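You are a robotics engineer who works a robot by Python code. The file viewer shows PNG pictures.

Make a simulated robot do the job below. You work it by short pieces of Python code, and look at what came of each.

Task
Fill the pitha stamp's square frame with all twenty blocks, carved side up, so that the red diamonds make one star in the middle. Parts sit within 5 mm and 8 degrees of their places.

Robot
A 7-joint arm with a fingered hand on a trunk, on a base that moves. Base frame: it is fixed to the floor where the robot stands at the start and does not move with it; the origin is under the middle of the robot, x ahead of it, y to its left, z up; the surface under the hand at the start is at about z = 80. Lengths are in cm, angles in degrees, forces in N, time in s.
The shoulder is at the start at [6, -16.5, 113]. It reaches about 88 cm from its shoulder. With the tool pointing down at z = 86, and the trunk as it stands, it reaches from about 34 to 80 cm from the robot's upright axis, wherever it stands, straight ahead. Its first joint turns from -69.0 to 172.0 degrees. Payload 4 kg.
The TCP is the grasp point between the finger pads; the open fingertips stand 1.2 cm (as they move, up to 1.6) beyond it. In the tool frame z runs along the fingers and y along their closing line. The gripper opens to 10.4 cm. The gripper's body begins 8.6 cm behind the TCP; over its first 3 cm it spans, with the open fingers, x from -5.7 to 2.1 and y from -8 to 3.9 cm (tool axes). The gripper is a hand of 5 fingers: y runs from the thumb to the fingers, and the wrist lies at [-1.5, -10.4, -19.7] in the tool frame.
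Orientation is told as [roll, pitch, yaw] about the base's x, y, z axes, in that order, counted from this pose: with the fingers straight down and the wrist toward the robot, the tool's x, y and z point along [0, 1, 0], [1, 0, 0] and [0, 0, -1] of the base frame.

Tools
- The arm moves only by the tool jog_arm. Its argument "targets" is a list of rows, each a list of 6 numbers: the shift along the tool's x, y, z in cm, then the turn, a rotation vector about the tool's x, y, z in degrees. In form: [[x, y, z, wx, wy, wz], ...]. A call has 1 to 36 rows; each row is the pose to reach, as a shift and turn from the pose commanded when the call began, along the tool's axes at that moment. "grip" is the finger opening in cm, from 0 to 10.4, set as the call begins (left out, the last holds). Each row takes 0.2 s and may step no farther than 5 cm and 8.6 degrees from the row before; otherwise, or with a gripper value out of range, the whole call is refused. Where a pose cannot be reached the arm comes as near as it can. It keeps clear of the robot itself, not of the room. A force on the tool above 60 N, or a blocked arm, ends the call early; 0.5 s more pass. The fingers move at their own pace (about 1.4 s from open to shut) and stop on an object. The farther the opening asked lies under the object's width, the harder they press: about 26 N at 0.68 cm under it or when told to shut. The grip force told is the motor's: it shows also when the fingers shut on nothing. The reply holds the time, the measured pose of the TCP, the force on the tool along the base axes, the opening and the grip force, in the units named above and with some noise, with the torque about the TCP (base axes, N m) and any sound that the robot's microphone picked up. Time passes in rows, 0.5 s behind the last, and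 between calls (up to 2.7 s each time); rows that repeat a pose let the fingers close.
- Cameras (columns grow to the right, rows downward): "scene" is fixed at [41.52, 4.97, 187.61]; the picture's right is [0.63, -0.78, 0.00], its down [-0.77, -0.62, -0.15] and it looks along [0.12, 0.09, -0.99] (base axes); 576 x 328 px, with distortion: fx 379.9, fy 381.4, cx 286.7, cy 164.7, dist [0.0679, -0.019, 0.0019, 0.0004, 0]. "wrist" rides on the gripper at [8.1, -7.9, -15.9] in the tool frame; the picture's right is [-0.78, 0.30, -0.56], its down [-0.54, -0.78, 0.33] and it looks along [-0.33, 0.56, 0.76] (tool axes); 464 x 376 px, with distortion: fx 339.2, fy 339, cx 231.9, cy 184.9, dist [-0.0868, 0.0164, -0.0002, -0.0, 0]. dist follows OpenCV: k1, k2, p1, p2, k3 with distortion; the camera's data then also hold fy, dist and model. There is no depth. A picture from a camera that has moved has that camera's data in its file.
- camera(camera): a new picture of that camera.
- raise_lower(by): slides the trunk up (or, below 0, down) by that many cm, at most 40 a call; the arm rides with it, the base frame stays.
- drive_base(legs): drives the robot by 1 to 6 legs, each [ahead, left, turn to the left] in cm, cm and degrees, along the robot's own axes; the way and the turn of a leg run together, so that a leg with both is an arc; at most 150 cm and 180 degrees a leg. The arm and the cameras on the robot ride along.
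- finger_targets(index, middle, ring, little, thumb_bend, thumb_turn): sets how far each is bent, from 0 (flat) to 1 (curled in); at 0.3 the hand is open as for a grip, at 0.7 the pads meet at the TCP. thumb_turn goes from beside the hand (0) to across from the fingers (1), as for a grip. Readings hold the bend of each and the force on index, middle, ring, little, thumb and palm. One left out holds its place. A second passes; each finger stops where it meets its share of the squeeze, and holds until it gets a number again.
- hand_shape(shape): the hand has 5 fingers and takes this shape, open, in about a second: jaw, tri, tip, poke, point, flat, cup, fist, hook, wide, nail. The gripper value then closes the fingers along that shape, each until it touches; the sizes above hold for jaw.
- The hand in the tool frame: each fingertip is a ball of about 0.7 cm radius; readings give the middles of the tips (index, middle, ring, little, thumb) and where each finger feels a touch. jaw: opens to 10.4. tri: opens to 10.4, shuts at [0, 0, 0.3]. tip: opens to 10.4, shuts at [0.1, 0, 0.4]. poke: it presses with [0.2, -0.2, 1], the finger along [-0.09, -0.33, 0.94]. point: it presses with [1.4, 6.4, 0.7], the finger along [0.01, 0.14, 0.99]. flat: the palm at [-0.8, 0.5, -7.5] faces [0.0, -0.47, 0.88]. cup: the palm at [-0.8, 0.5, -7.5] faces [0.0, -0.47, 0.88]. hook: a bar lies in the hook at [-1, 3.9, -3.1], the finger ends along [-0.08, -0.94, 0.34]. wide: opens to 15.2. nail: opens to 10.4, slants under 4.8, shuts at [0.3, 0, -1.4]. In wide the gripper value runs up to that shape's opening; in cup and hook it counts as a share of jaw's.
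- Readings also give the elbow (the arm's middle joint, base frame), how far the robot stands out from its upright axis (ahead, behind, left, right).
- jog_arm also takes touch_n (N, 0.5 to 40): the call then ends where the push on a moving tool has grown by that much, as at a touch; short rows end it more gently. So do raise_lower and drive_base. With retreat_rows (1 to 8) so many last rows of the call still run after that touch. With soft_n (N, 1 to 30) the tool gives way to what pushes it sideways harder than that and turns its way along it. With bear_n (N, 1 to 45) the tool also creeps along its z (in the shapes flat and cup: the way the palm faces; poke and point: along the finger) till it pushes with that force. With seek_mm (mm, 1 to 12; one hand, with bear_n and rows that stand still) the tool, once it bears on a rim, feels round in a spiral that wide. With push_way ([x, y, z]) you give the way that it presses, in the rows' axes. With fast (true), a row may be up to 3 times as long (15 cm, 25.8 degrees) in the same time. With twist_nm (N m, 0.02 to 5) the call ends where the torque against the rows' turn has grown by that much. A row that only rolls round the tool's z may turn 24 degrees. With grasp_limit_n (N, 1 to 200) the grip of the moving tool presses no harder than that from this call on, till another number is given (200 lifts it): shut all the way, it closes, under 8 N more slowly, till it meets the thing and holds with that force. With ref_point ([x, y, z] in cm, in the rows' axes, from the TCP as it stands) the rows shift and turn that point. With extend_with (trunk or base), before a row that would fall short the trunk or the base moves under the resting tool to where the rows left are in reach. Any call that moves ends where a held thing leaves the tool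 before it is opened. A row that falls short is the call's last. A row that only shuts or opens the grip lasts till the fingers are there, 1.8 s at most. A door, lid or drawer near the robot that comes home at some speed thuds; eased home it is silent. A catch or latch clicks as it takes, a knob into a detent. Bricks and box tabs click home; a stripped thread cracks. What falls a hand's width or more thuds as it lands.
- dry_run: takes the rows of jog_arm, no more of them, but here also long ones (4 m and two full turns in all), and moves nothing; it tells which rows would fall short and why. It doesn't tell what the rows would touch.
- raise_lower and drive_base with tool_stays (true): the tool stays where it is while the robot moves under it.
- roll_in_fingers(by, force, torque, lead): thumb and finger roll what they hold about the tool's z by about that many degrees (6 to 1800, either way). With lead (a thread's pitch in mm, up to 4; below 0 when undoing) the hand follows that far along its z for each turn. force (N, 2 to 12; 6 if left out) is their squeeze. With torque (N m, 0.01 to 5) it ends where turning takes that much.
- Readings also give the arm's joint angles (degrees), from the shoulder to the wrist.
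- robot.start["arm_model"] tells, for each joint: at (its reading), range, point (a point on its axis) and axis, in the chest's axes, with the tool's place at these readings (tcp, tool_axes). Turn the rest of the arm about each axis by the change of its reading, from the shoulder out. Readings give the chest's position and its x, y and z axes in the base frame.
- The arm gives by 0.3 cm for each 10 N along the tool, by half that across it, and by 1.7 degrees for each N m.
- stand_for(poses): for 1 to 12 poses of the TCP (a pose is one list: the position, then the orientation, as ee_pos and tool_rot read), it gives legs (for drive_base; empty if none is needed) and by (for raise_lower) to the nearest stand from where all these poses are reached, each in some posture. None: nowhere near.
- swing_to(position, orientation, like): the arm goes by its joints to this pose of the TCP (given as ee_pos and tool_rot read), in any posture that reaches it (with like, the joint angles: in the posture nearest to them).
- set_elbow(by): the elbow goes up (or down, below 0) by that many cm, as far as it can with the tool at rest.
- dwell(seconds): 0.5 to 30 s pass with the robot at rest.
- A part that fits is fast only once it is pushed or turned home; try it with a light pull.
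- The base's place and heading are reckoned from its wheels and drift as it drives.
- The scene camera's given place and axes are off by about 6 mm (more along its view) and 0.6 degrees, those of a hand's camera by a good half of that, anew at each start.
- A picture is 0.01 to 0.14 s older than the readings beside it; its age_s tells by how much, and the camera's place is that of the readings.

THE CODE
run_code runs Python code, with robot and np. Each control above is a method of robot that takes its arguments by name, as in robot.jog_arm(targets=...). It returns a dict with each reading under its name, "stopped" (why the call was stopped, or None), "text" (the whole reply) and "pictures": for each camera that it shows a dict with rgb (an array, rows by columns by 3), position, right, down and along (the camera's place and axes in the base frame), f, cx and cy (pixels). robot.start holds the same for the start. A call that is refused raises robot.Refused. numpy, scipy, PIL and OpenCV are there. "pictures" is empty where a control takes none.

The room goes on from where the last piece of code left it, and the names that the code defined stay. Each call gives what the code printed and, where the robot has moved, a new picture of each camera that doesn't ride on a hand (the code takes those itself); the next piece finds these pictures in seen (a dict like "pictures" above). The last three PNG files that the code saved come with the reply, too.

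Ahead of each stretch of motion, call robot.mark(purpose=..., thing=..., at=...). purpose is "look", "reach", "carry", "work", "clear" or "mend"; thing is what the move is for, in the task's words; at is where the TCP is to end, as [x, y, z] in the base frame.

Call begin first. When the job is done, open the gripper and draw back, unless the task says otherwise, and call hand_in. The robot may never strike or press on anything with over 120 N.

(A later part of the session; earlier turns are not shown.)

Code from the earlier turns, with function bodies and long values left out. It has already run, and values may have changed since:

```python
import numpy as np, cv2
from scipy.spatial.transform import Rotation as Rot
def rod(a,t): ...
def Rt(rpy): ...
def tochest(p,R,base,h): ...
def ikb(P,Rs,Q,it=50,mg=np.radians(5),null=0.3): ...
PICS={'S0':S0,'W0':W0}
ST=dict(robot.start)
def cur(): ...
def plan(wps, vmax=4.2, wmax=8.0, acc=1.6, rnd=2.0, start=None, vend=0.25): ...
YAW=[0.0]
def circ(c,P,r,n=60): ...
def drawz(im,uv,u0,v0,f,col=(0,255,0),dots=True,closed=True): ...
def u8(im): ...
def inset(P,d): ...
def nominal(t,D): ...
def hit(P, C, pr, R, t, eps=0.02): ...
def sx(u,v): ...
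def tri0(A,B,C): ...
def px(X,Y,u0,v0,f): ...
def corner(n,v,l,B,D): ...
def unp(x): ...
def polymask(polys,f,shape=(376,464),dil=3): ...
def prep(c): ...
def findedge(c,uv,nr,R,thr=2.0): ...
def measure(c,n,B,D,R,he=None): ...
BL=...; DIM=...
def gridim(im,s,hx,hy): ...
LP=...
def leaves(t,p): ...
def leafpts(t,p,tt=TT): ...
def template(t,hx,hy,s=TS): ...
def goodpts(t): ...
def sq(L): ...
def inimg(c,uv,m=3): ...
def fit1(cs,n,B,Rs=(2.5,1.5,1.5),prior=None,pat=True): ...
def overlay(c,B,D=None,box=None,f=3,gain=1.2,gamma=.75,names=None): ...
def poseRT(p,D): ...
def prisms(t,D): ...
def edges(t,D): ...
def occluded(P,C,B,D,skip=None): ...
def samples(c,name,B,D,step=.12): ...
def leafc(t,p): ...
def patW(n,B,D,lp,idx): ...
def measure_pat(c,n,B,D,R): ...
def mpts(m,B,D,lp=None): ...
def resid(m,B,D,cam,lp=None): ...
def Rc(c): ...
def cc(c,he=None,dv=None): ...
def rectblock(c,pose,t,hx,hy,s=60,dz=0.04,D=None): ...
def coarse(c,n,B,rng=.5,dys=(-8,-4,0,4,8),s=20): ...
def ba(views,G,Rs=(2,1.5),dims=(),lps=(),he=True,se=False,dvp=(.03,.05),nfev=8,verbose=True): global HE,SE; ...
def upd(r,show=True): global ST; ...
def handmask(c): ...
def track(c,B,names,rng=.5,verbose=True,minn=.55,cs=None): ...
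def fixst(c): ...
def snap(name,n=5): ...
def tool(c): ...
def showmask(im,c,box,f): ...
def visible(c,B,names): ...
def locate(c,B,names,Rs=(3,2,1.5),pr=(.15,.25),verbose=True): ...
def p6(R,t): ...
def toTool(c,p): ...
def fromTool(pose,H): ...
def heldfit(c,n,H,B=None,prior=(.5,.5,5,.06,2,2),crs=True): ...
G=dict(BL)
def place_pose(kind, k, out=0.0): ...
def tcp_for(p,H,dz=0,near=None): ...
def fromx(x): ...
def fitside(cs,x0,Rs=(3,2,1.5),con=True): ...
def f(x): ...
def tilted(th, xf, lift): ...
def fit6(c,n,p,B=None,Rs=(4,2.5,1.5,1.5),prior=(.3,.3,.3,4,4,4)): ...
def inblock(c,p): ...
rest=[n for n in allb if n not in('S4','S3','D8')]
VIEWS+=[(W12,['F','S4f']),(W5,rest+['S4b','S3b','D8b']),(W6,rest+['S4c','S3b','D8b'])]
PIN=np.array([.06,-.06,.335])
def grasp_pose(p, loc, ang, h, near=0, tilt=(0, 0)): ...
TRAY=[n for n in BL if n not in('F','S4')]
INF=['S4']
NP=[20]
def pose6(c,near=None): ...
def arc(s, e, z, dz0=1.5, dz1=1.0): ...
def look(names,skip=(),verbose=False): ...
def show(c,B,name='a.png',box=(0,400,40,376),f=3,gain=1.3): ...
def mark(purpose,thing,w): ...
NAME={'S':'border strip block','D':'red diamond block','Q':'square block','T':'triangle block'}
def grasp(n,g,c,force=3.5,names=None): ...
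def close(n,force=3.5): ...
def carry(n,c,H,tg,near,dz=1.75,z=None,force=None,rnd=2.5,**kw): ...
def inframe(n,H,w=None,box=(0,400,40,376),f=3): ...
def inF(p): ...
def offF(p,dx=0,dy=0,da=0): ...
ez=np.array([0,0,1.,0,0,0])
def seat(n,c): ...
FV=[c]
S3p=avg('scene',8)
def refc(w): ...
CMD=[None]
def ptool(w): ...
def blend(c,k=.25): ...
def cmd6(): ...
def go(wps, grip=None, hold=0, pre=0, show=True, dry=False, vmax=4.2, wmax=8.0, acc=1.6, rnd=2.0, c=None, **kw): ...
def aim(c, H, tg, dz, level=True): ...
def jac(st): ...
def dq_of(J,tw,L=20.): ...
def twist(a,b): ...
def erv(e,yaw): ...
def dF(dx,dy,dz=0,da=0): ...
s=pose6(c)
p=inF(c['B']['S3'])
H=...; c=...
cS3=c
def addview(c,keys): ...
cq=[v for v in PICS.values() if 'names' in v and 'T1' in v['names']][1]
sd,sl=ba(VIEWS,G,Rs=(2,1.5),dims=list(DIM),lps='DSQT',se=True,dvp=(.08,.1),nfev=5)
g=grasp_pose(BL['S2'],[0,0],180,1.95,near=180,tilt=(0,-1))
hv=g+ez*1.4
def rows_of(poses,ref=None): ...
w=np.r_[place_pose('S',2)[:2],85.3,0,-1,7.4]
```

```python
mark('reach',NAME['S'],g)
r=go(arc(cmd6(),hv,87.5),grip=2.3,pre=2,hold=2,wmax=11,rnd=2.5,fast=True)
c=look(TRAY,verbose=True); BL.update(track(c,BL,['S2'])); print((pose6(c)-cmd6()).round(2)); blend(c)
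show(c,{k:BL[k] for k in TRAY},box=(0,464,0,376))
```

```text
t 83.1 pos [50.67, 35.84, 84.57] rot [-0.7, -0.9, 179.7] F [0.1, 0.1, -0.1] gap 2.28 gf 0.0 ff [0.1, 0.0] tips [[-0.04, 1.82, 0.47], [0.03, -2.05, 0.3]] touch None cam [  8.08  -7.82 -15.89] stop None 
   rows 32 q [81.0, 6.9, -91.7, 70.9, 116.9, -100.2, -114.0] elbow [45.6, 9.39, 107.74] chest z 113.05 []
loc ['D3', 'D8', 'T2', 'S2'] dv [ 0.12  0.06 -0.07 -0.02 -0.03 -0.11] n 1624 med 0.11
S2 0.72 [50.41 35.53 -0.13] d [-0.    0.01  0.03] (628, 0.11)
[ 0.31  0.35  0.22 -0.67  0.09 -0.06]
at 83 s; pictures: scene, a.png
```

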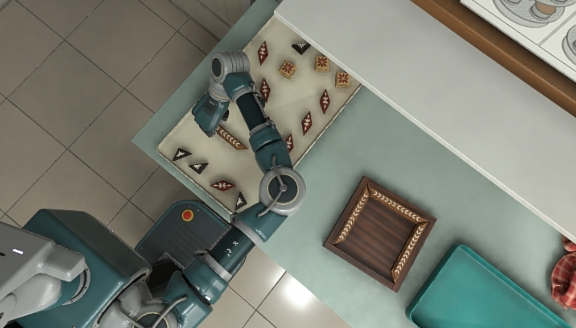

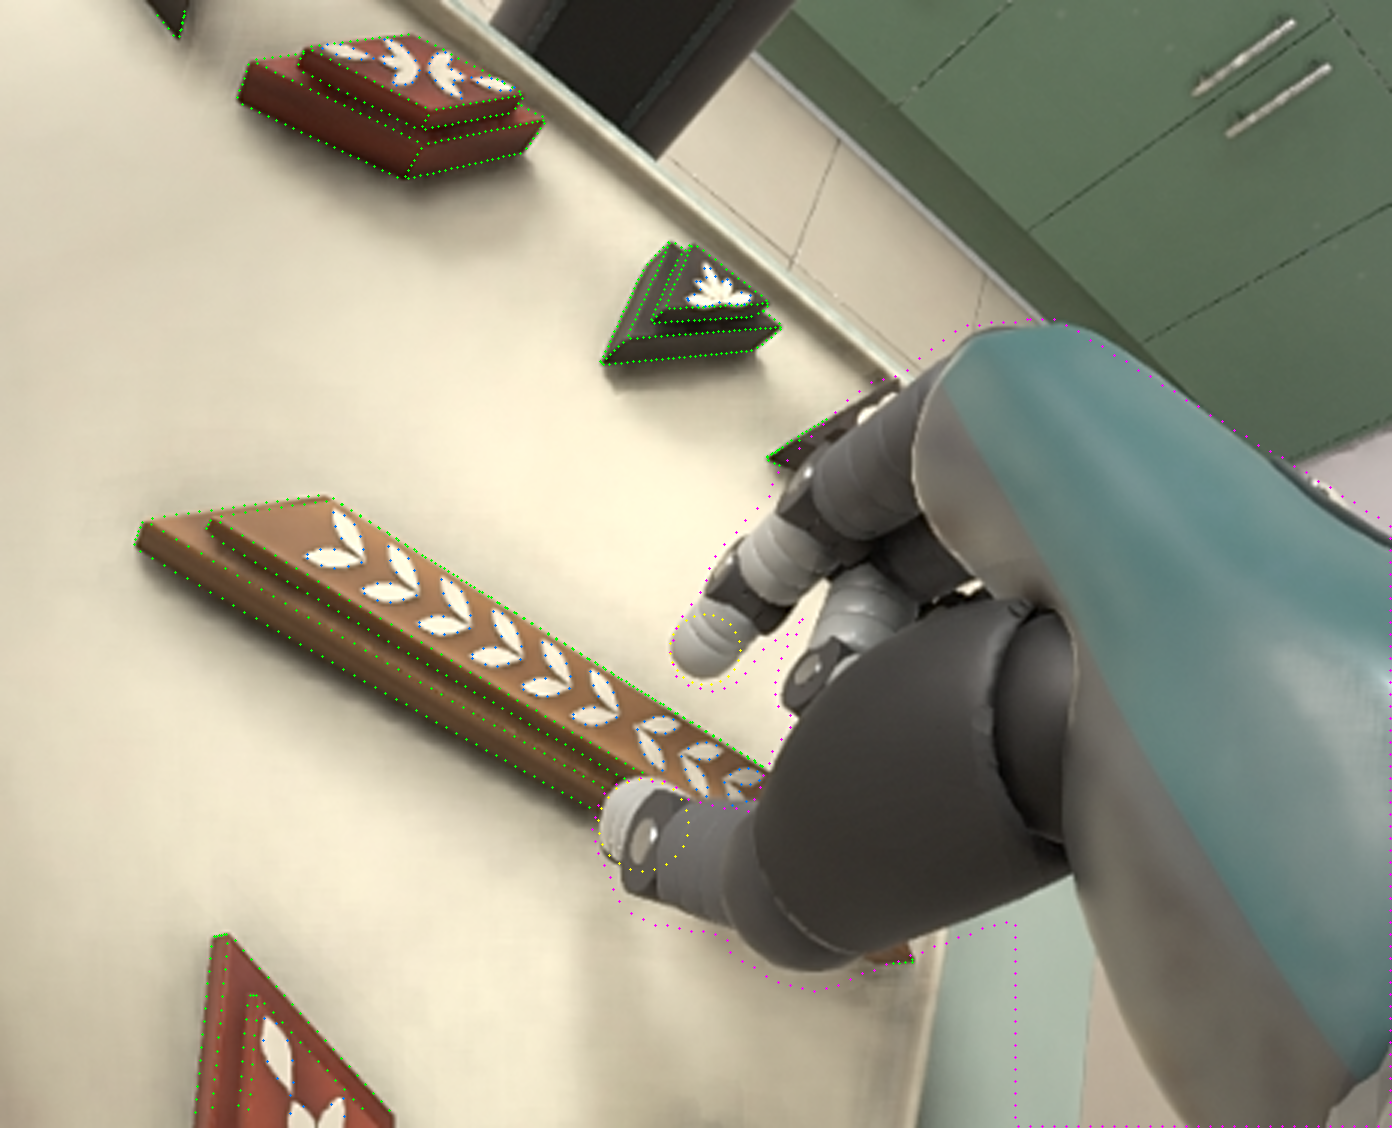

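```python
def keep(c,g,yaw=False):
    s=pose6(c); e=s[3:].copy()
    if yaw or abs(g[5]-s[5])>1.2: e[2]=g[5]
    return np.r_[g[:3]+Rt(g[3:])@PIN-Rt(e)@PIN,e]
def grasp(n,g,c):
    w=keep(c,g); s=pose6(c); m=w.copy(); m[2]=min(s[2],w[2]+1.0)
    r=go([m,w],c=c,hold=1,show=False,rnd=.4,vmax=1.0,acc=.8)
    c1=look(TRAY,skip=[n]); print('before closing',inblock(c1,BL[n]).tolist(),'ff',[r['finger forces'][i] for i in(0,4)],'err',(pose6(c1)-w).round(2))
    return c1
g=grasp_pose(BL['S2'],[0,0],180,1.93,near=180,tilt=(0,-1))
c=grasp('S2',g,c)
c,H=close('S2',3.0)
w=tcp_for(place_pose('S',2,-.03),H,2.3,7); go(arc(cmd6(),w,87.0),dry=True,rnd=2.5)
```

```text
before closing [[-1.83, 0.17, 1.76], [2.05, 0.09, 1.87]] ff [0.0, 0.0] err [ 0.06  0.07 -0.06  0.11 -0.02  0.01]
t 85.1 pos [50.51, 35.54, 83.03] rot [-0.6, -1.0, 179.8] F [0.5, 0.8, 1.3] gap 1.22 gf 3.0 ff [3.1, 3.0] tips [[0.11, 1.24, 0.41], [-0.02, -1.44, 0.25]] touch [[0.09, 0.84, 0.66], None, None, None, [-0.02, -0.79, 0.44]] cam [  7.99  -7.73 -15.76] stop None 
S2 0.68 [50.43 35.52 -0.16] d [ 0.03 -0.01 -0.02] (565, 0.09)
fit6 S2 [-0.    0.01 -0.03  0.11 -0.4  -0.05] 569 0.08
tips in block [[-1.27, 0.06, 1.9], [1.41, 0.19, 2.0]] H [ 0.183 -0.072  2.279]
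25 every row is in reach
at 85 s; pictures: scene, a.png
```

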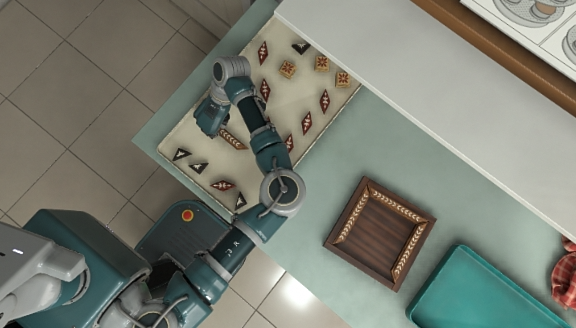

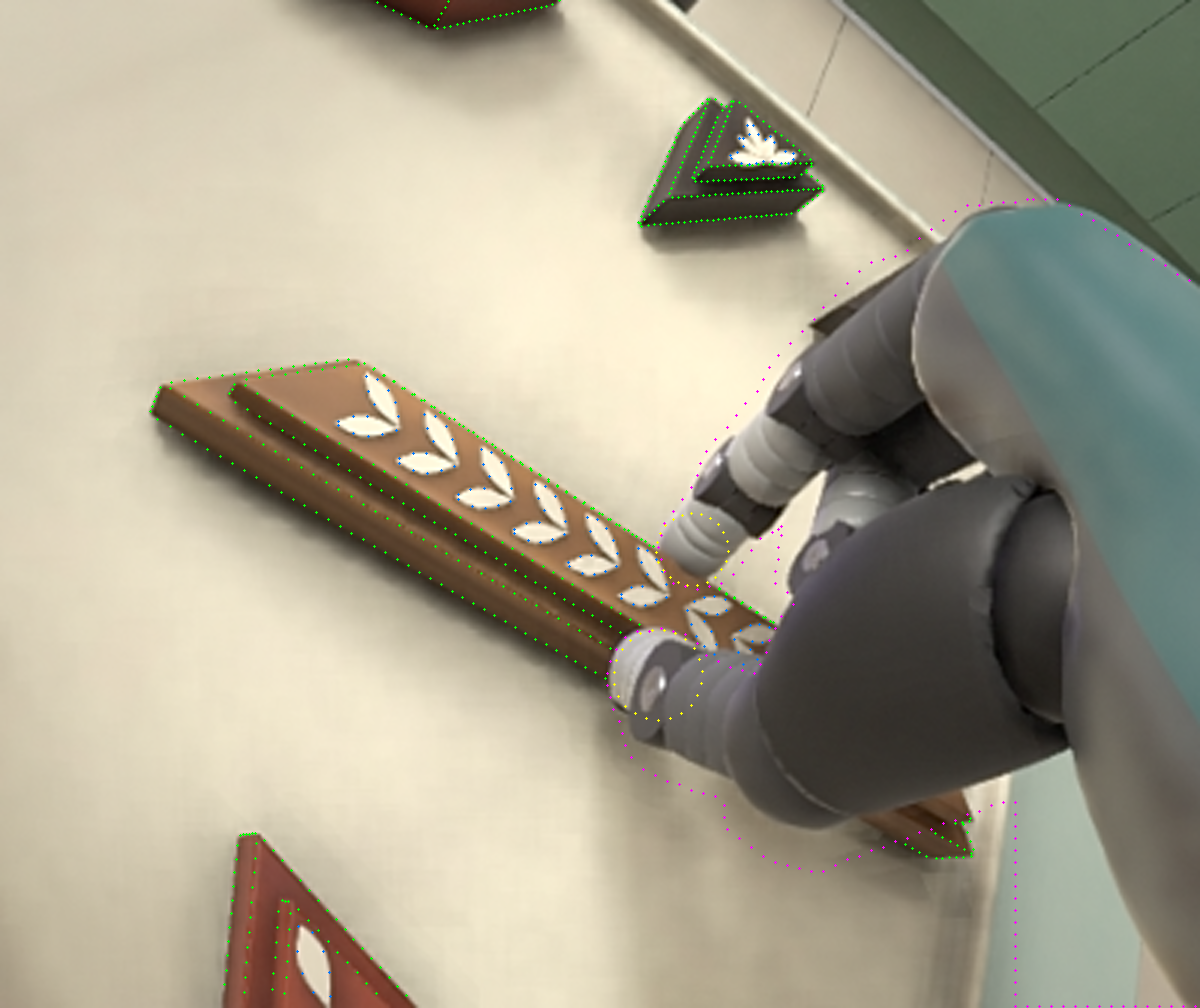

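```python
def carry(n,c,H,tg,near,dz=2.3,z=None,force=None,rnd=2.5,**kw):
    s=cmd6(); w=tcp_for(tg,H,dz,near); mark('carry',NAME[n[0]],tcp_for(tg,H,0,near))
    if force: kw['grasp_limit_n']=force
    r=go(arc(s,w,z or s[2]+4.0),hold=1,rnd=rnd,**kw); TRAY.remove(n) if n in TRAY else None
    c,H=inframe(n,H,w); blend(c); return c,H
c,H=carry('S2',c,H,place_pose('S',2,-.0),7,z=87.0,wmax=10,fast=True)
print({k:inF(v) for k,v in track(c,c['B'],['S4','S1','S3']).items()})
```

```text
t 90.0 pos [47.97, -18.1, 85.81] rot [-0.5, -1.5, 7.5] F [1.1, 0.5, -0.2] gap 1.05 gf 3.0 ff [2.7, 2.5] tips [[-0.01, 1.39, 0.42], [-0.02, -1.44, 0.25]] touch [[0.18, 0.68, 0.53], None, None, None, [-0.02, -0.7, 0.4]] cam [  8.22  -7.72 -15.74] stop None 
   rows 22 q [71.8, 103.2, -88.7, 109.9, 87.8, -34.7, -0.4] elbow [6.81, -22.25, 114.53] chest z 112.96 []
loc ['F', 'S4', 'S1'] dv [-0.11 -0.13  0.    0.01  0.    0.02] n 1963 med 0.15
fit6 S2 [ 0.1  -0.04 -0.05 -0.79 -0.97  0.17] 568 0.12
score 0.68 pose [-8.33, -0.06, 179.22, 2.15, 0.97, 0.9] tips [[-1.41, 0.14, 1.93], [1.42, 0.19, 2.07]] slip [-0.051  0.04   0.056] [-0.9 -0.9  0.8]
arm err [ 0.   -0.01 -0.09 -0.07 -0.03  0.04]
S4 0.93 [ 64.69 -15.86   7.49] d [0.   0.01 0.01] (722, 0.22)
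S1 0.92 [55.11 -8.58 97.44] d [ 0.   -0.   -0.03] (815, 0.11)
S3 not seen -1.0
{'S4': [8.49, -0.05, 0.02, 0.0, 0.0, 0.0], 'S1': [-0.06, 8.42, 89.97, 0.0, 0.0, 0.0]}
at 90 s; pictures: scene, a.png
```

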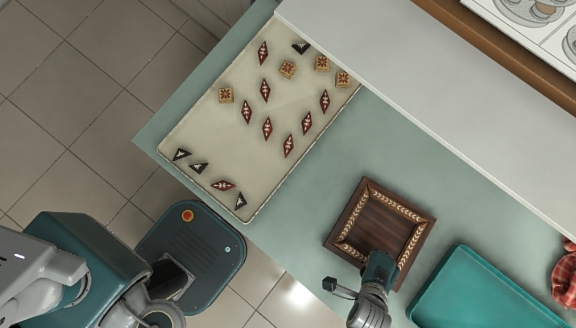

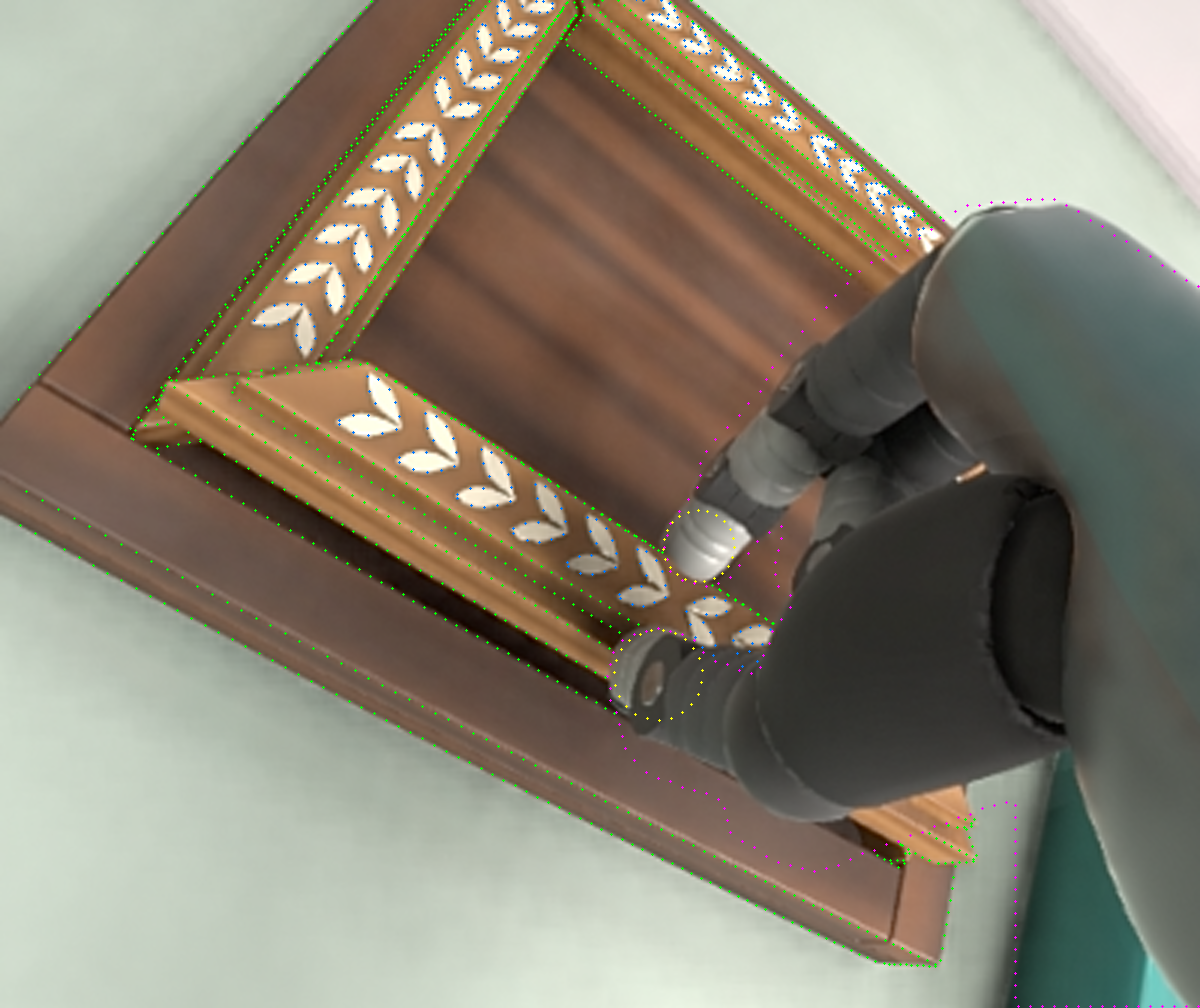

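```python
LIT=19.2
def poly(n,p):
    R,t=poseRT(np.array(p,float),DIM); return (np.c_[prisms(n[0],DIM)[0][0],np.zeros(len(prisms(n[0],DIM)[0][0]))]@R.T+t)[:,:2]
def sep(A,B):
    best=-9
    for P,Q in((A,B),(B,A)):
        E=np.roll(P,-1,0)-P; N=np.c_[E[:,1],-E[:,0]]/np.linalg.norm(E,axis=1)[:,None]
        best=max(best,((Q@N.T).min(0)-(N*P).sum(1)).max())
    return best
def gaps(n,p,B=None,lim=.6):
    B=B or {k:BL[k] for k in INF}; A=poly(n,p); g={k:sep(A,poly(k,v)) for k,v in B.items() if k!=n}
    Rf,tf=poseRT(BL['F'],DIM); Af=(A-tf[:2])@Rf[:2,:2]
    for k,v in(('w+x',LIT/2-Af[:,0].max()),('w-x',LIT/2+Af[:,0].min()),('w+y',LIT/2-Af[:,1].max()),('w-y',LIT/2+Af[:,1].min())): g[k]=v
    return {k:round(float(v),3) for k,v in g.items() if v<lim}
from scipy.optimize import minimize
def roomiest(n,p0,cap=.2):
    def f(x):
        v=np.array(list(gaps(n,p0+x*[1,1,3],lim=9).values())); return np.exp(-np.minimum(v,cap)/.03).sum()+ (x**2).sum()*.02
    o=minimize(f,np.zeros(3),method='Nelder-Mead',options=dict(initial_simplex=np.r_[np.zeros((1,3)),np.eye(3)*.06],xatol=.003,fatol=1e-4)); return p0+o.x*[1,1,3]
t0=roomiest('S2',place_pose('S',2)); t0[2]=BL['F'][2]+180; print(inF(t0),gaps('S2',t0))
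w=aim(c,H,t0,1.58); print((w-pose6(c)).round(2))
r=go([w+ez*.2,w],c=c,rnd=.1,vmax=.6,hold=1)
c,H=inframe('S2',H,w); print(gaps('S2',c['B']['S2']))
```

```text
[-8.36, -0.02, 180.0, 0.0, 0.0, 0.0] {'S1': 0.092, 'S3': 0.101, 'w-x': 0.085, 'w+y': 0.158, 'w-y': 0.128}
[ 0.01  0.01 -0.58  0.99  0.89  0.78]
t 91.5 pos [48.18, -17.92, 85.26] rot [0.7, -0.8, 7.9] F [-0.2, -0.6, -0.3] gap 1.05 gf 2.7 ff [2.6, 2.6] tips [[-0.01, 1.39, 0.42], [-0.02, -1.44, 0.25]] touch [[0.18, 0.78, 0.5], None, None, None, [-0.04, -0.87, 0.37]] cam [  8.1   -7.96 -15.72] stop None 
   rows 3 q [71.6, 102.4, -89.0, 108.6, 90.4, -35.0, -2.7] elbow [7.09, -22.48, 114.51] chest z 112.96 []
loc ['F', 'S4', 'S1'] dv [-0.02 -0.07  0.04 -0.    0.03  0.05] n 2027 med 0.14
fit6 S2 [ 0.01 -0.   -0.02 -0.01  0.03 -0.05] 570 0.12
score 0.68 pose [-8.25, 0.08, 179.68, 1.61, -0.19, 0.13] tips [[-1.4, 0.13, 1.94], [1.43, 0.18, 2.09]] slip [-0.006  0.004  0.015] [ 0.  -0.   0.1]
arm err [ 0.08  0.1   0.04  0.19 -0.17 -0.27]
{'S1': -0.09, 'S3': 0.127, 'w-x': 0.14, 'w+y': 0.06, 'w-y': 0.226}
at 92 s; pictures: scene, a.png
```

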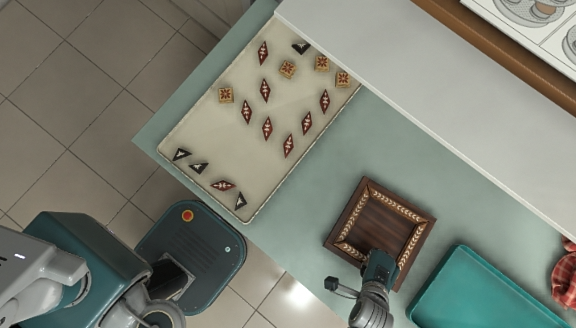

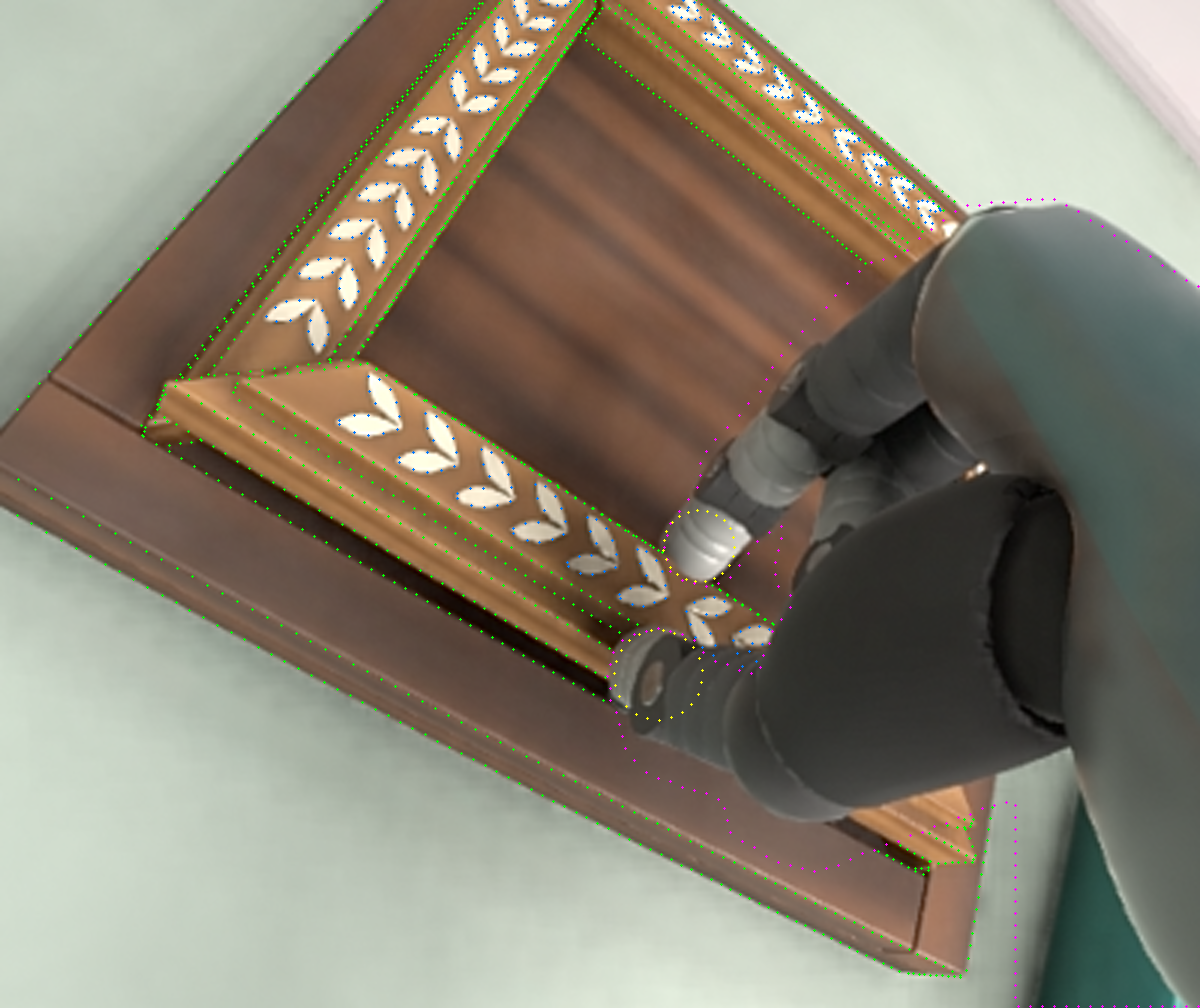

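```python
def pdiff(n,c,tg):
    p=c['B'][n]; R,t=poseRT(p,DIM); m=t+R@[0,0,.3]; return np.r_[tg[:2]-m[:2],(tg[2]-p[2]+180)%360-180]
def trim(n,c,H,tg,dz=0,yaw=True,gain=1.,hold=1):
    # translation (and yaw about the block) to bring the held block over tg
    d=pdiff(n,c,tg)*gain; s=pose6(c); w=s+[d[0],d[1],dz,0,0,0]
    if yaw:
        ctr=np.array(tg[:2]); w[:2]=ctr+rod([0,0,1],np.radians(d[2]))[:2,:2]@(w[:2]-ctr); w[5]+=d[2]
    m=w.copy(); m[2]=s[2]+dz*.2
    r=go([m,w] if abs(dz)>.25 else [w],c=c,rnd=.1,vmax=.5,hold=hold,show=False)
    print('t',r['time'],'F',r['contact_force'],'ff',[r['finger forces'][i] for i in(0,4)],'gap',r['finger_gap'],'step',(w-s).round(2))
    c,H=inframe(n,H,w); print('gaps',gaps(n,c['B'][n]),'off',pdiff(n,c,tg).round(2)); return c,H
c,H=trim('S2',c,H,t0,-.08)
if min(gaps('S2',c['B']['S2']).values())>.035:
    c,H=trim('S2',c,H,t0,-.85,yaw=False)
```

```text
t 92.0 F [0.4, -0.4, -1.5] ff [2.7, 2.5] gap 1.05 step [-0.09 -0.1  -0.08  0.    0.    0.32]
loc ['F', 'S4', 'S1'] dv [-0.02 -0.01 -0.1   0.14  0.09 -0.04] n 2039 med 0.14
fit6 S2 [-0.    0.    0.    0.11 -0.05  0.02] 570 0.12
score 0.68 pose [-8.38, 0.08, -179.82, 1.55, -0.32, 0.13] tips [[-1.41, 0.13, 1.94], [1.42, 0.18, 2.08]] slip [ 0.004 -0.002 -0.005] [-0.1  0.1 -0. ]
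arm err [-0.03  0.08  0.02  0.02  0.06  0.16]
gaps {'S1': 0.058, 'S3': 0.157, 'w-x': 0.032, 'w+y': 0.071, 'w-y': 0.215} off [ 0.03 -0.09 -0.18]
at 92 s; pictures: scene, a.png
```

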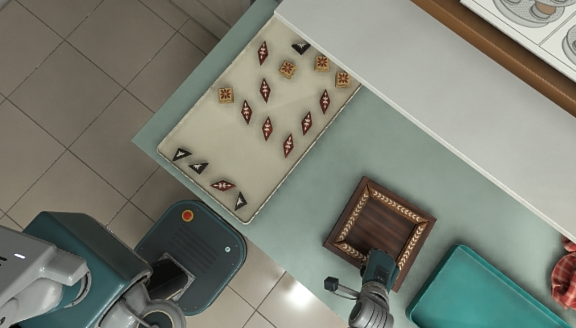

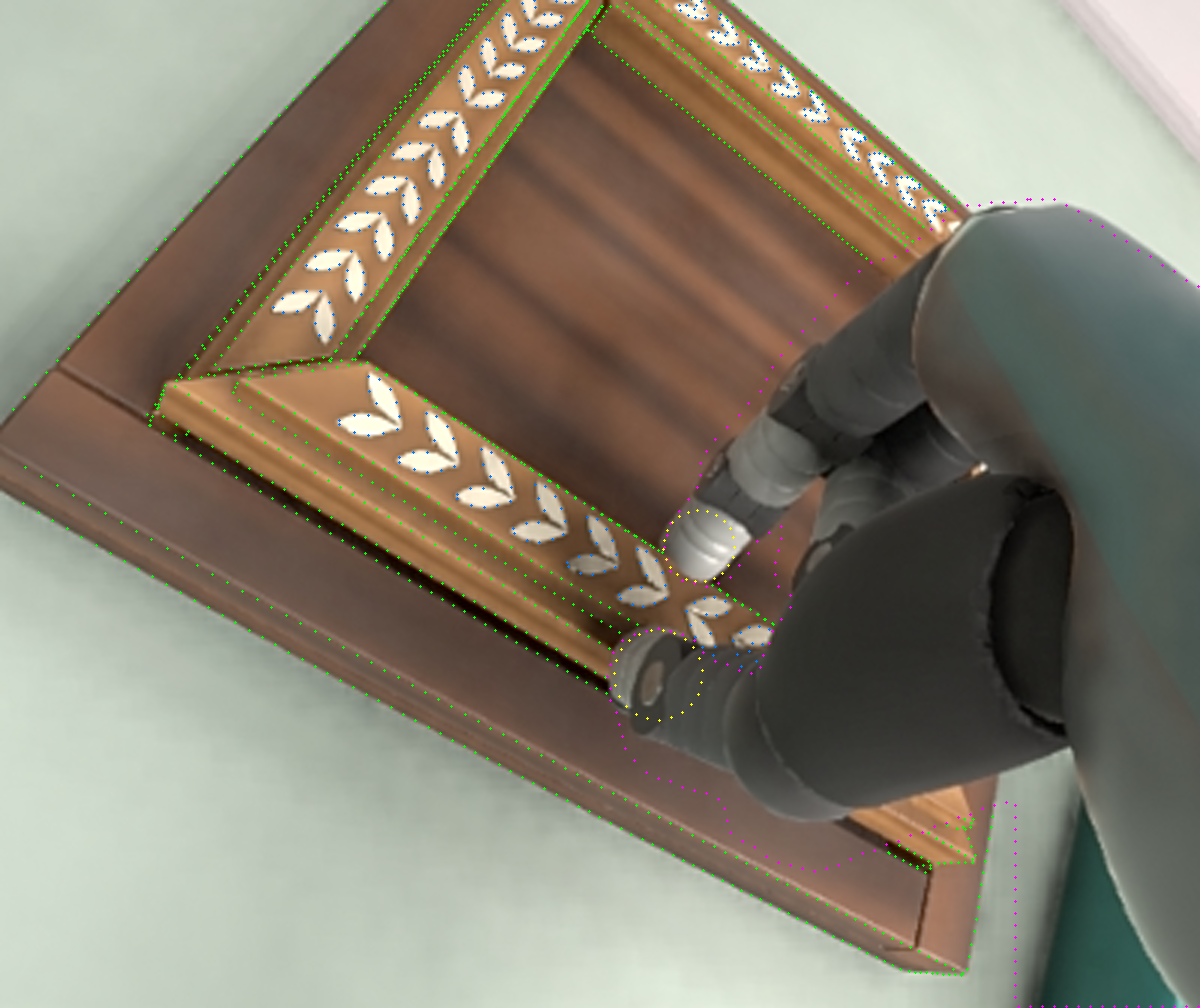

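```python
c,H=trim('S2',c,H,t0,-.85,yaw=False)
p=inF(c['B']['S2'])
if abs(p[4])<1.5 and p[3]<.85 and ST['contact_force'][2]<2:
    c,H=trim('S2',c,H,offF(t0,-.09),-p[3]+.05,yaw=False)
```

```text
t 93.0 F [0.8, 0.0, -0.4] ff [2.6, 2.6] gap 1.05 step [ 0.03 -0.09 -0.85  0.    0.    0.  ]
loc ['F', 'S4', 'S1', 'S3'] dv [-0.1  -0.1   0.03 -0.01  0.04  0.14] n 2066 med 0.16
fit6 S2 [ 0.02 -0.01 -0.01 -0.29 -0.25 -0.02] 528 0.12
score 0.68 pose [-8.33, 0.01, -179.75, 0.65, -0.13, 0.4] tips [[-1.4, 0.12, 1.94], [1.43, 0.18, 2.1]] slip [-0.017  0.017  0.011] [-0.2 -0.3  0. ]
arm err [ 0.01  0.04 -0.04  0.13 -0.07  0.09]
gaps {'S1': 0.071, 'S3': 0.062, 'w-x': 0.076, 'w+y': 0.138, 'w-y': 0.148} off [-0.03 -0.03 -0.25]
t 94.3 F [1.5, 1.3, 0.7] ff [3.9, 2.0] gap 1.04 step [-0.12 -0.04 -0.6   0.    0.    0.  ]
loc ['F', 'S4', 'S1'] dv [-0.06 -0.07  0.05  0.05  0.1  -0.02] n 2029 med 0.16
fit6 S2 [-0.04  0.01  0.02 -0.15 -0.4  -0.31] 508 0.1
score 0.68 pose [-8.44, -0.14, 179.95, 0.09, 0.1, 0.79] tips [[-1.35, 0.14, 1.91], [1.37, 0.14, 2.02]] slip [ 0.019  0.062 -0.017] [-0.4 -0.2  0.3]
arm err [-0.03 -0.15  0.03 -0.04 -0.02  0.  ]
gaps {'S1': 0.228, 'S3': 0.07, 'w-x': 0.001, 'w+y': 0.285, 'w-y': 0.001} off [-0.03  0.12  0.05]
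at 94 s; pictures: scene, a.png
```

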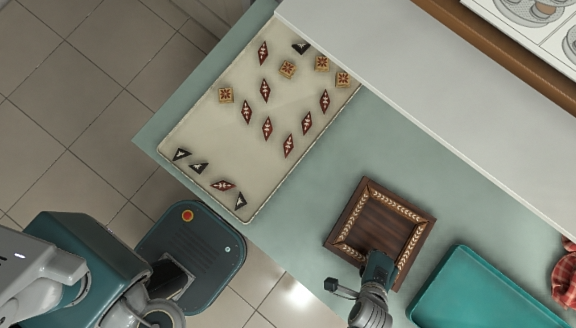

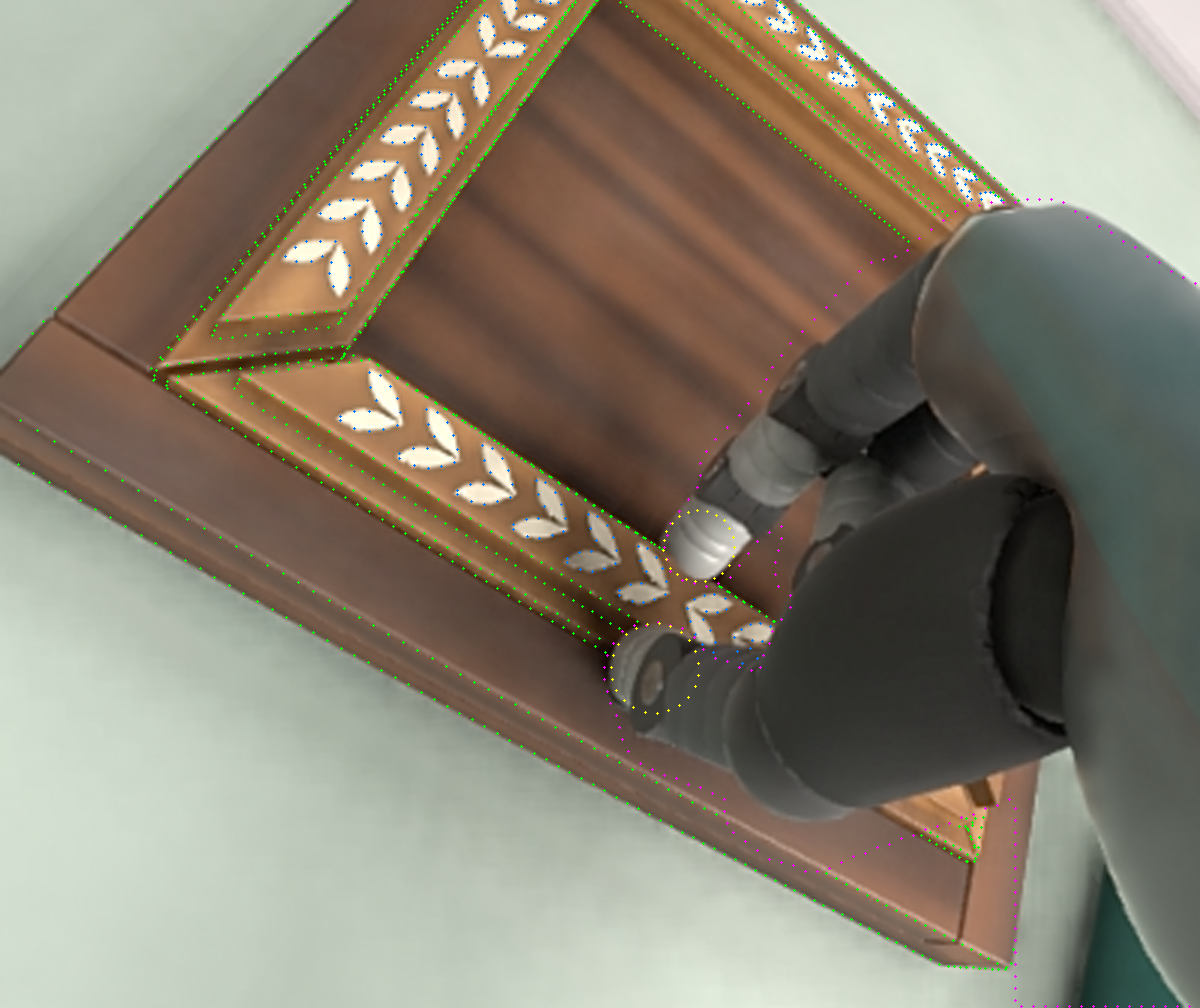

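```python
seat('S2',c); cS2=c
def reach(p,yaw,h,base=(6.2,27.7,0)):
    P,R=tochest(p,Rt([0,0,yaw]),base,h); seeds=np.radians([[80,40,-95,120,40,-85,90],[80,70,-90,90,70,-60,10],[83,68,-94,73,128,-82,-98],[80,10,-92,70,116,-100,-110],[78,74,-89,88,49,-86,102]])
    Q,e=ikb(np.tile(P,(5,1)),np.tile(R,(5,1,1)),seeds,60,mg=np.radians(3)); i=e.argmin(); return ('ok' if e[i]<.1 else 'NO',round(float(e[i]),1),int(np.degrees(Q[i,3])),int(np.degrees(Q[i,5])))
for n,ys in dict(Q1=[44,-46],Q2=[9],Q3=[35,-55],Q4=[35.5,-54.5],T4=[18.5,41],T1=[60,37.5,82.5],T2=[47,24.5,69.5],T3=[114,91.5],D1=[-39,96],D7=[-32],D8=[61.5,16.5],D2=[-22],D5=[-42]).items():
    for y in ys: print(n,y,[(h,reach([BL[n][0],BL[n][1],83],y,h)) for h in(104,113)])
```

```text
Q1 44 [(104, ('ok', 0.0, 98, -64)), (113, ('ok', 0.0, 95, -61))]
Q1 -46 [(104, ('ok', 0.0, 79, -97)), (113, ('ok', 0.0, 76, -99))]
Q2 9 [(104, ('ok', 0.0, 65, -68)), (113, ('ok', 0.0, 62, -62))]
Q3 35 [(104, ('ok', 0.0, 24, -59)), (113, ('ok', 0.0, 8, -50))]
Q3 -55 [(104, ('NO', 2.2, 22, -83)), (113, ('NO', 2.8, 22, -77))]
Q4 35.5 [(104, ('ok', 0.0, 27, -61)), (113, ('ok', 0.0, 17, -54))]
Q4 -54.5 [(104, ('NO', 3.0, 9, -77)), (113, ('NO', 1.3, 5, -67))]
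T4 18.5 [(104, ('ok', 0.0, 21, -56)), (113, ('NO', 0.2, 6, -44))]
T4 41 [(104, ('NO', 0.9, 15, -56)), (113, ('NO', 2.1, 5, -48))]
T1 60 [(104, ('ok', 0.0, 134, -70)), (113, ('ok', 0.0, 131, -71))]
T1 37.5 [(104, ('ok', 0.0, 136, -79)), (113, ('ok', 0.0, 133, -85))]
T1 82.5 [(104, ('ok', 0.0, 129, -61)), (113, ('ok', 0.0, 126, -61))]
T2 47 [(104, ('NO', 2.0, 141, -75)), (113, ('ok', 0.0, 139, -76))]
T2 24.5 [(104, ('NO', 2.6, 141, -85)), (113, ('ok', 0.0, 140, -91))]
T2 69.5 [(104, ('ok', 0.0, 138, -64)), (113, ('ok', 0.0, 135, -63))]
T3 114 [(104, ('ok', 0.0, 128, -72)), (113, ('ok', 0.0, 125, -66))]
T3 91.5 [(104, ('ok', 0.0, 135, -63)), (113, ('ok', 0.0, 132, -55))]
D1 -39 [(104, ('NO', 1.5, 23, -86)), (113, ('NO', 6.7, 14, -77))]
D1 96 [(104, ('NO', 2.8, 22, -77)), (113, ('NO', 3.5, 22, -70))]
D7 -32 [(104, ('ok', 0.0, 72, -84)), (113, ('ok', 0.0, 69, -80))]
D8 61.5 [(104, ('NO', 3.5, 141, -63)), (113, ('NO', 0.3, 141, -58))]
D8 16.5 [(104, ('NO', 9.3, 141, -88)), (113, ('NO', 5.7, 141, -92))]
D2 -22 [(104, ('ok', 0.0, 83, -87)), (113, ('ok', 0.0, 81, -87))]
D5 -42 [(104, ('ok', 0.0, 111, -95)), (113, ('ok', 0.0, 108, -96))]
at 94 s; pictures: none, as the robot has not moved
```

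```python
seeds=np.radians([[80,40,-95,120,40,-85,90],[80,70,-90,90,70,-60,10],[83,68,-94,73,128,-82,-98],[78,74,-89,88,49,-86,102]])
def reachall(items,base,h):
    o=[tochest(p,Rt([0,0,y]),base,h) for _,p,y in items]; P=np.repeat([a for a,_ in o],4,0); R=np.repeat([a for _,a in o],4,0)
    Q,e=ikb(P,R,np.tile(seeds,(len(items),1)),70,mg=np.radians(3),null=.15); e=e.reshape(-1,4); i=e.argmin(1); Q=np.degrees(Q.reshape(-1,4,7))[np.arange(len(i)),i]
    return ' '.join('%s@%d:%s'%(n,y,('%d'%q[3] if ee<.1 else 'NO')) for (n,p,y),q,ee in zip(items,Q,e.min(1)))
pk=lambda n,y:(n,[BL[n][0],BL[n][1],83],y); pl=lambda t,k,y:('p'+t+str(k),list(place_pose(t,k)[:2])+[84.5],y)
far=[pk('Q3',35),pk('Q4',35.5),pk('T4',18.5),pk('T4',41),pk('D1',-39),pk('Q1',44),pk('D5',-42)]
near=[pk('T1',60),pk('T1',82),pk('T2',47),pk('T2',69.5),pk('T3',114),pk('T3',91.5),pk('D8',61.5),pk('D8',16.5)]
plc=[pl('Q',k,7.5) for k in range(4)]+[pl('T',0,-15),pl('T',1,97),pl('T',2,7),pl('T',3,-82),pl('D',0,-37),pl('D',4,-37),pl('D',2,52),pl('D',6,52),pl('D',3,97),pl('D',7,-82),pl('D',3,-82)]
for base,h in [((6,27.7,15),113),((6,27.7,15),122),((6,27.7,10),111),((6,27.7,10),120),((7.4,32,0),106),((7.4,32,0),120)]:
    print(base,h); print('  ',reachall(far,base,h)); print('  ',reachall(near,base,h)); print('  ',reachall(plc,base,h))
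```

```text
(6, 27.7, 15) 113
   Q3@35:46 Q4@35:46 T4@18:46 T4@41:35 D1@-39:47 Q1@44:105 D5@-42:117
   T1@60:139 T1@82:134 T2@47:NO T2@69:NO T3@114:131 T3@91:138 D8@61:NO D8@16:NO
   pQ0@7:100 pQ1@7:114 pQ2@7:94 pQ3@7:80 pT0@-15:96 pT1@97:72 pT2@7:106 pT3@-82:95 pD0@-37:106 pD4@-37:112 pD2@52:88 pD6@52:66 pD3@97:68 pD7@-82:95 pD3@-82:112
(6, 27.7, 15) 122
   Q3@35:33 Q4@35:34 T4@18:33 T4@41:11 D1@-39:34 Q1@44:98 D5@-42:110
   T1@60:130 T1@82:125 T2@47:137 T2@69:133 T3@114:123 T3@91:129 D8@61:137 D8@16:NO
   pQ0@7:94 pQ1@7:108 pQ2@7:88 pQ3@7:74 pT0@-15:90 pT1@97:65 pT2@7:100 pT3@-82:88 pD0@-37:100 pD4@-37:105 pD2@52:82 pD6@52:58 pD3@97:61 pD7@-82:89 pD3@-82:106
(6, 27.7, 10) 111
   Q3@35:40 Q4@35:41 T4@18:40 T4@41:27 D1@-39:41 Q1@44:102 D5@-42:115
   T1@60:137 T1@82:132 T2@47:NO T2@69:NO T3@114:130 T3@91:137 D8@61:NO D8@16:NO
   pQ0@7:100 pQ1@7:114 pQ2@7:95 pQ3@7:80 pT0@-15:96 pT1@97:72 pT2@7:107 pT3@-82:94 pD0@-37:105 pD4@-37:112 pD2@52:88 pD6@52:66 pD3@97:68 pD7@-82:94 pD3@-82:111
(6, 27.7, 10) 120
   Q3@35:27 Q4@35:28 T4@18:26 T4@41:NO D1@-39:27 Q1@44:96 D5@-42:109
   T1@60:130 T1@82:125 T2@47:137 T2@69:133 T3@114:123 T3@91:130 D8@61:138 D8@16:NO
   pQ0@7:94 pQ1@7:109 pQ2@7:89 pQ3@7:74 pT0@-15:90 pT1@97:66 pT2@7:101 pT3@-82:89 pD0@-37:100 pD4@-37:106 pD2@52:83 pD6@52:59 pD3@97:62 pD7@-82:89 pD3@-82:106
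(7.4, 32, 0) 106
   Q3@35:36 Q4@35:35 T4@18:39 T4@41:23 D1@-39:46 Q1@44:104 D5@-42:115
   T1@60:NO T1@82:135 T2@47:NO T2@69:NO T3@114:129 T3@91:135 D8@61:NO D8@16:NO
   pQ0@7:94 pQ1@7:109 pQ2@7:88 pQ3@7:72 pT0@-15:90 pT1@97:63 pT2@7:100 pT3@-82:88 pD0@-37:100 pD4@-37:106 pD2@52:81 pD6@52:55 pD3@97:58 pD7@-82:88 pD3@-82:107
(7.4, 32, 0) 120
   Q3@35:8 Q4@35:NO T4@18:19 T4@41:NO D1@-39:31 Q1@44:97 D5@-42:108
   T1@60:131 T1@82:126 T2@47:137 T2@69:133 T3@114:120 T3@91:126 D8@61:136 D8@16:NO
   pQ0@7:87 pQ1@7:102 pQ2@7:81 pQ3@7:65 pT0@-15:83 pT1@97:55 pT2@7:94 pT3@-82:81 pD0@-37:94 pD4@-37:100 pD2@52:74 pD6@52:46 pD3@97:50 pD7@-82:82 pD3@-82:100
at 94 s; pictures: none, as the robot has not moved
```

```python
s=cmd6(); mark('clear',NAME['S'],s+ez*4.5)
r=go([s+ez*4.5],grip=2.2,pre=1)
g=grasp_pose(BL['Q1'],[0,0],0,1.95,near=44,tilt=(0,-.7)); mark('reach',NAME['Q'],g)
b0=np.array(ST['robot x, y, heading']); r=upd(robot.drive_base(legs=[[0,0,15]])); print(r['robot x, y, heading'],r['stands out'],r['elbow'],r['text'][-200:])
b1=np.array(r['robot x, y, heading']); Q=rod([0,0,1],np.radians(b1[2]-b0[2])); CMD[0]=(Q@(CMD[0][0]-[b0[0],b0[1],0])+[b1[0],b1[1],0],Q@CMD[0][1]); YAW[0]+=15
NP[0]+=1; c=snap('P%d'%NP[0],8); c['names']=locate(c,BL,['F']+INF+TRAY,Rs=(5,3,2,1.5),pr=(.5,.7)); print((pose6(c)-cmd6()).round(2)); cT=c
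show(c,BL,box=(0,464,0,376))
```

```text
t 96.7 pos [47.94, -18.28, 88.03] rot [0.7, -0.7, 8.5] F [0.1, -0.3, 0.1] gap 2.23 gf 0.1 ff [0.1, 0.0] tips [[0.0, 1.85, 0.43], [0.02, -1.93, 0.27]] touch None cam [  8.19  -7.94 -15.75] stop None 
   rows 5 q [74.9, 103.8, -87.0, 109.1, 93.1, -40.2, -4.8] elbow [6.4, -21.94, 114.8] chest z 112.94 []
t 98.1 pos [58.09, -6.34, 87.98] rot [0.8, -0.7, 23.1] F [0.8, 0.7, -0.3] gap 2.23 gf 0.1 ff [0.1, 0.0] tips [[0.0, 1.85, 0.43], [0.02, -1.93, 0.27]] touch None cam [  8.16  -7.77 -15.88] stop None 
[6.29, 27.92, 14.6] [46.1, 24.0, 24.0, 56.0] [19.12, -20.29, 114.81]  x, y, heading: [6.29, 27.92, 14.6]
stands out: [46.1, 24.0, 24.0, 56.0]
chest position: [6.3, 27.44, 112.85]
chest axes: [[0.9673, 0.2536, -0.0004], [-0.2536, 0.9673, 0.0043], [0.0015, -0.0041, 1.0]]
loc ['F', 'S4', 'S1'] dv [ 0.04 -0.02 -0.11 -0.19 -0.27  0.19] n 833 med 0.11
[-0.07  0.3  -0.27 -0.   -0.33  0.22]
at 98 s; pictures: scene, a.png
```

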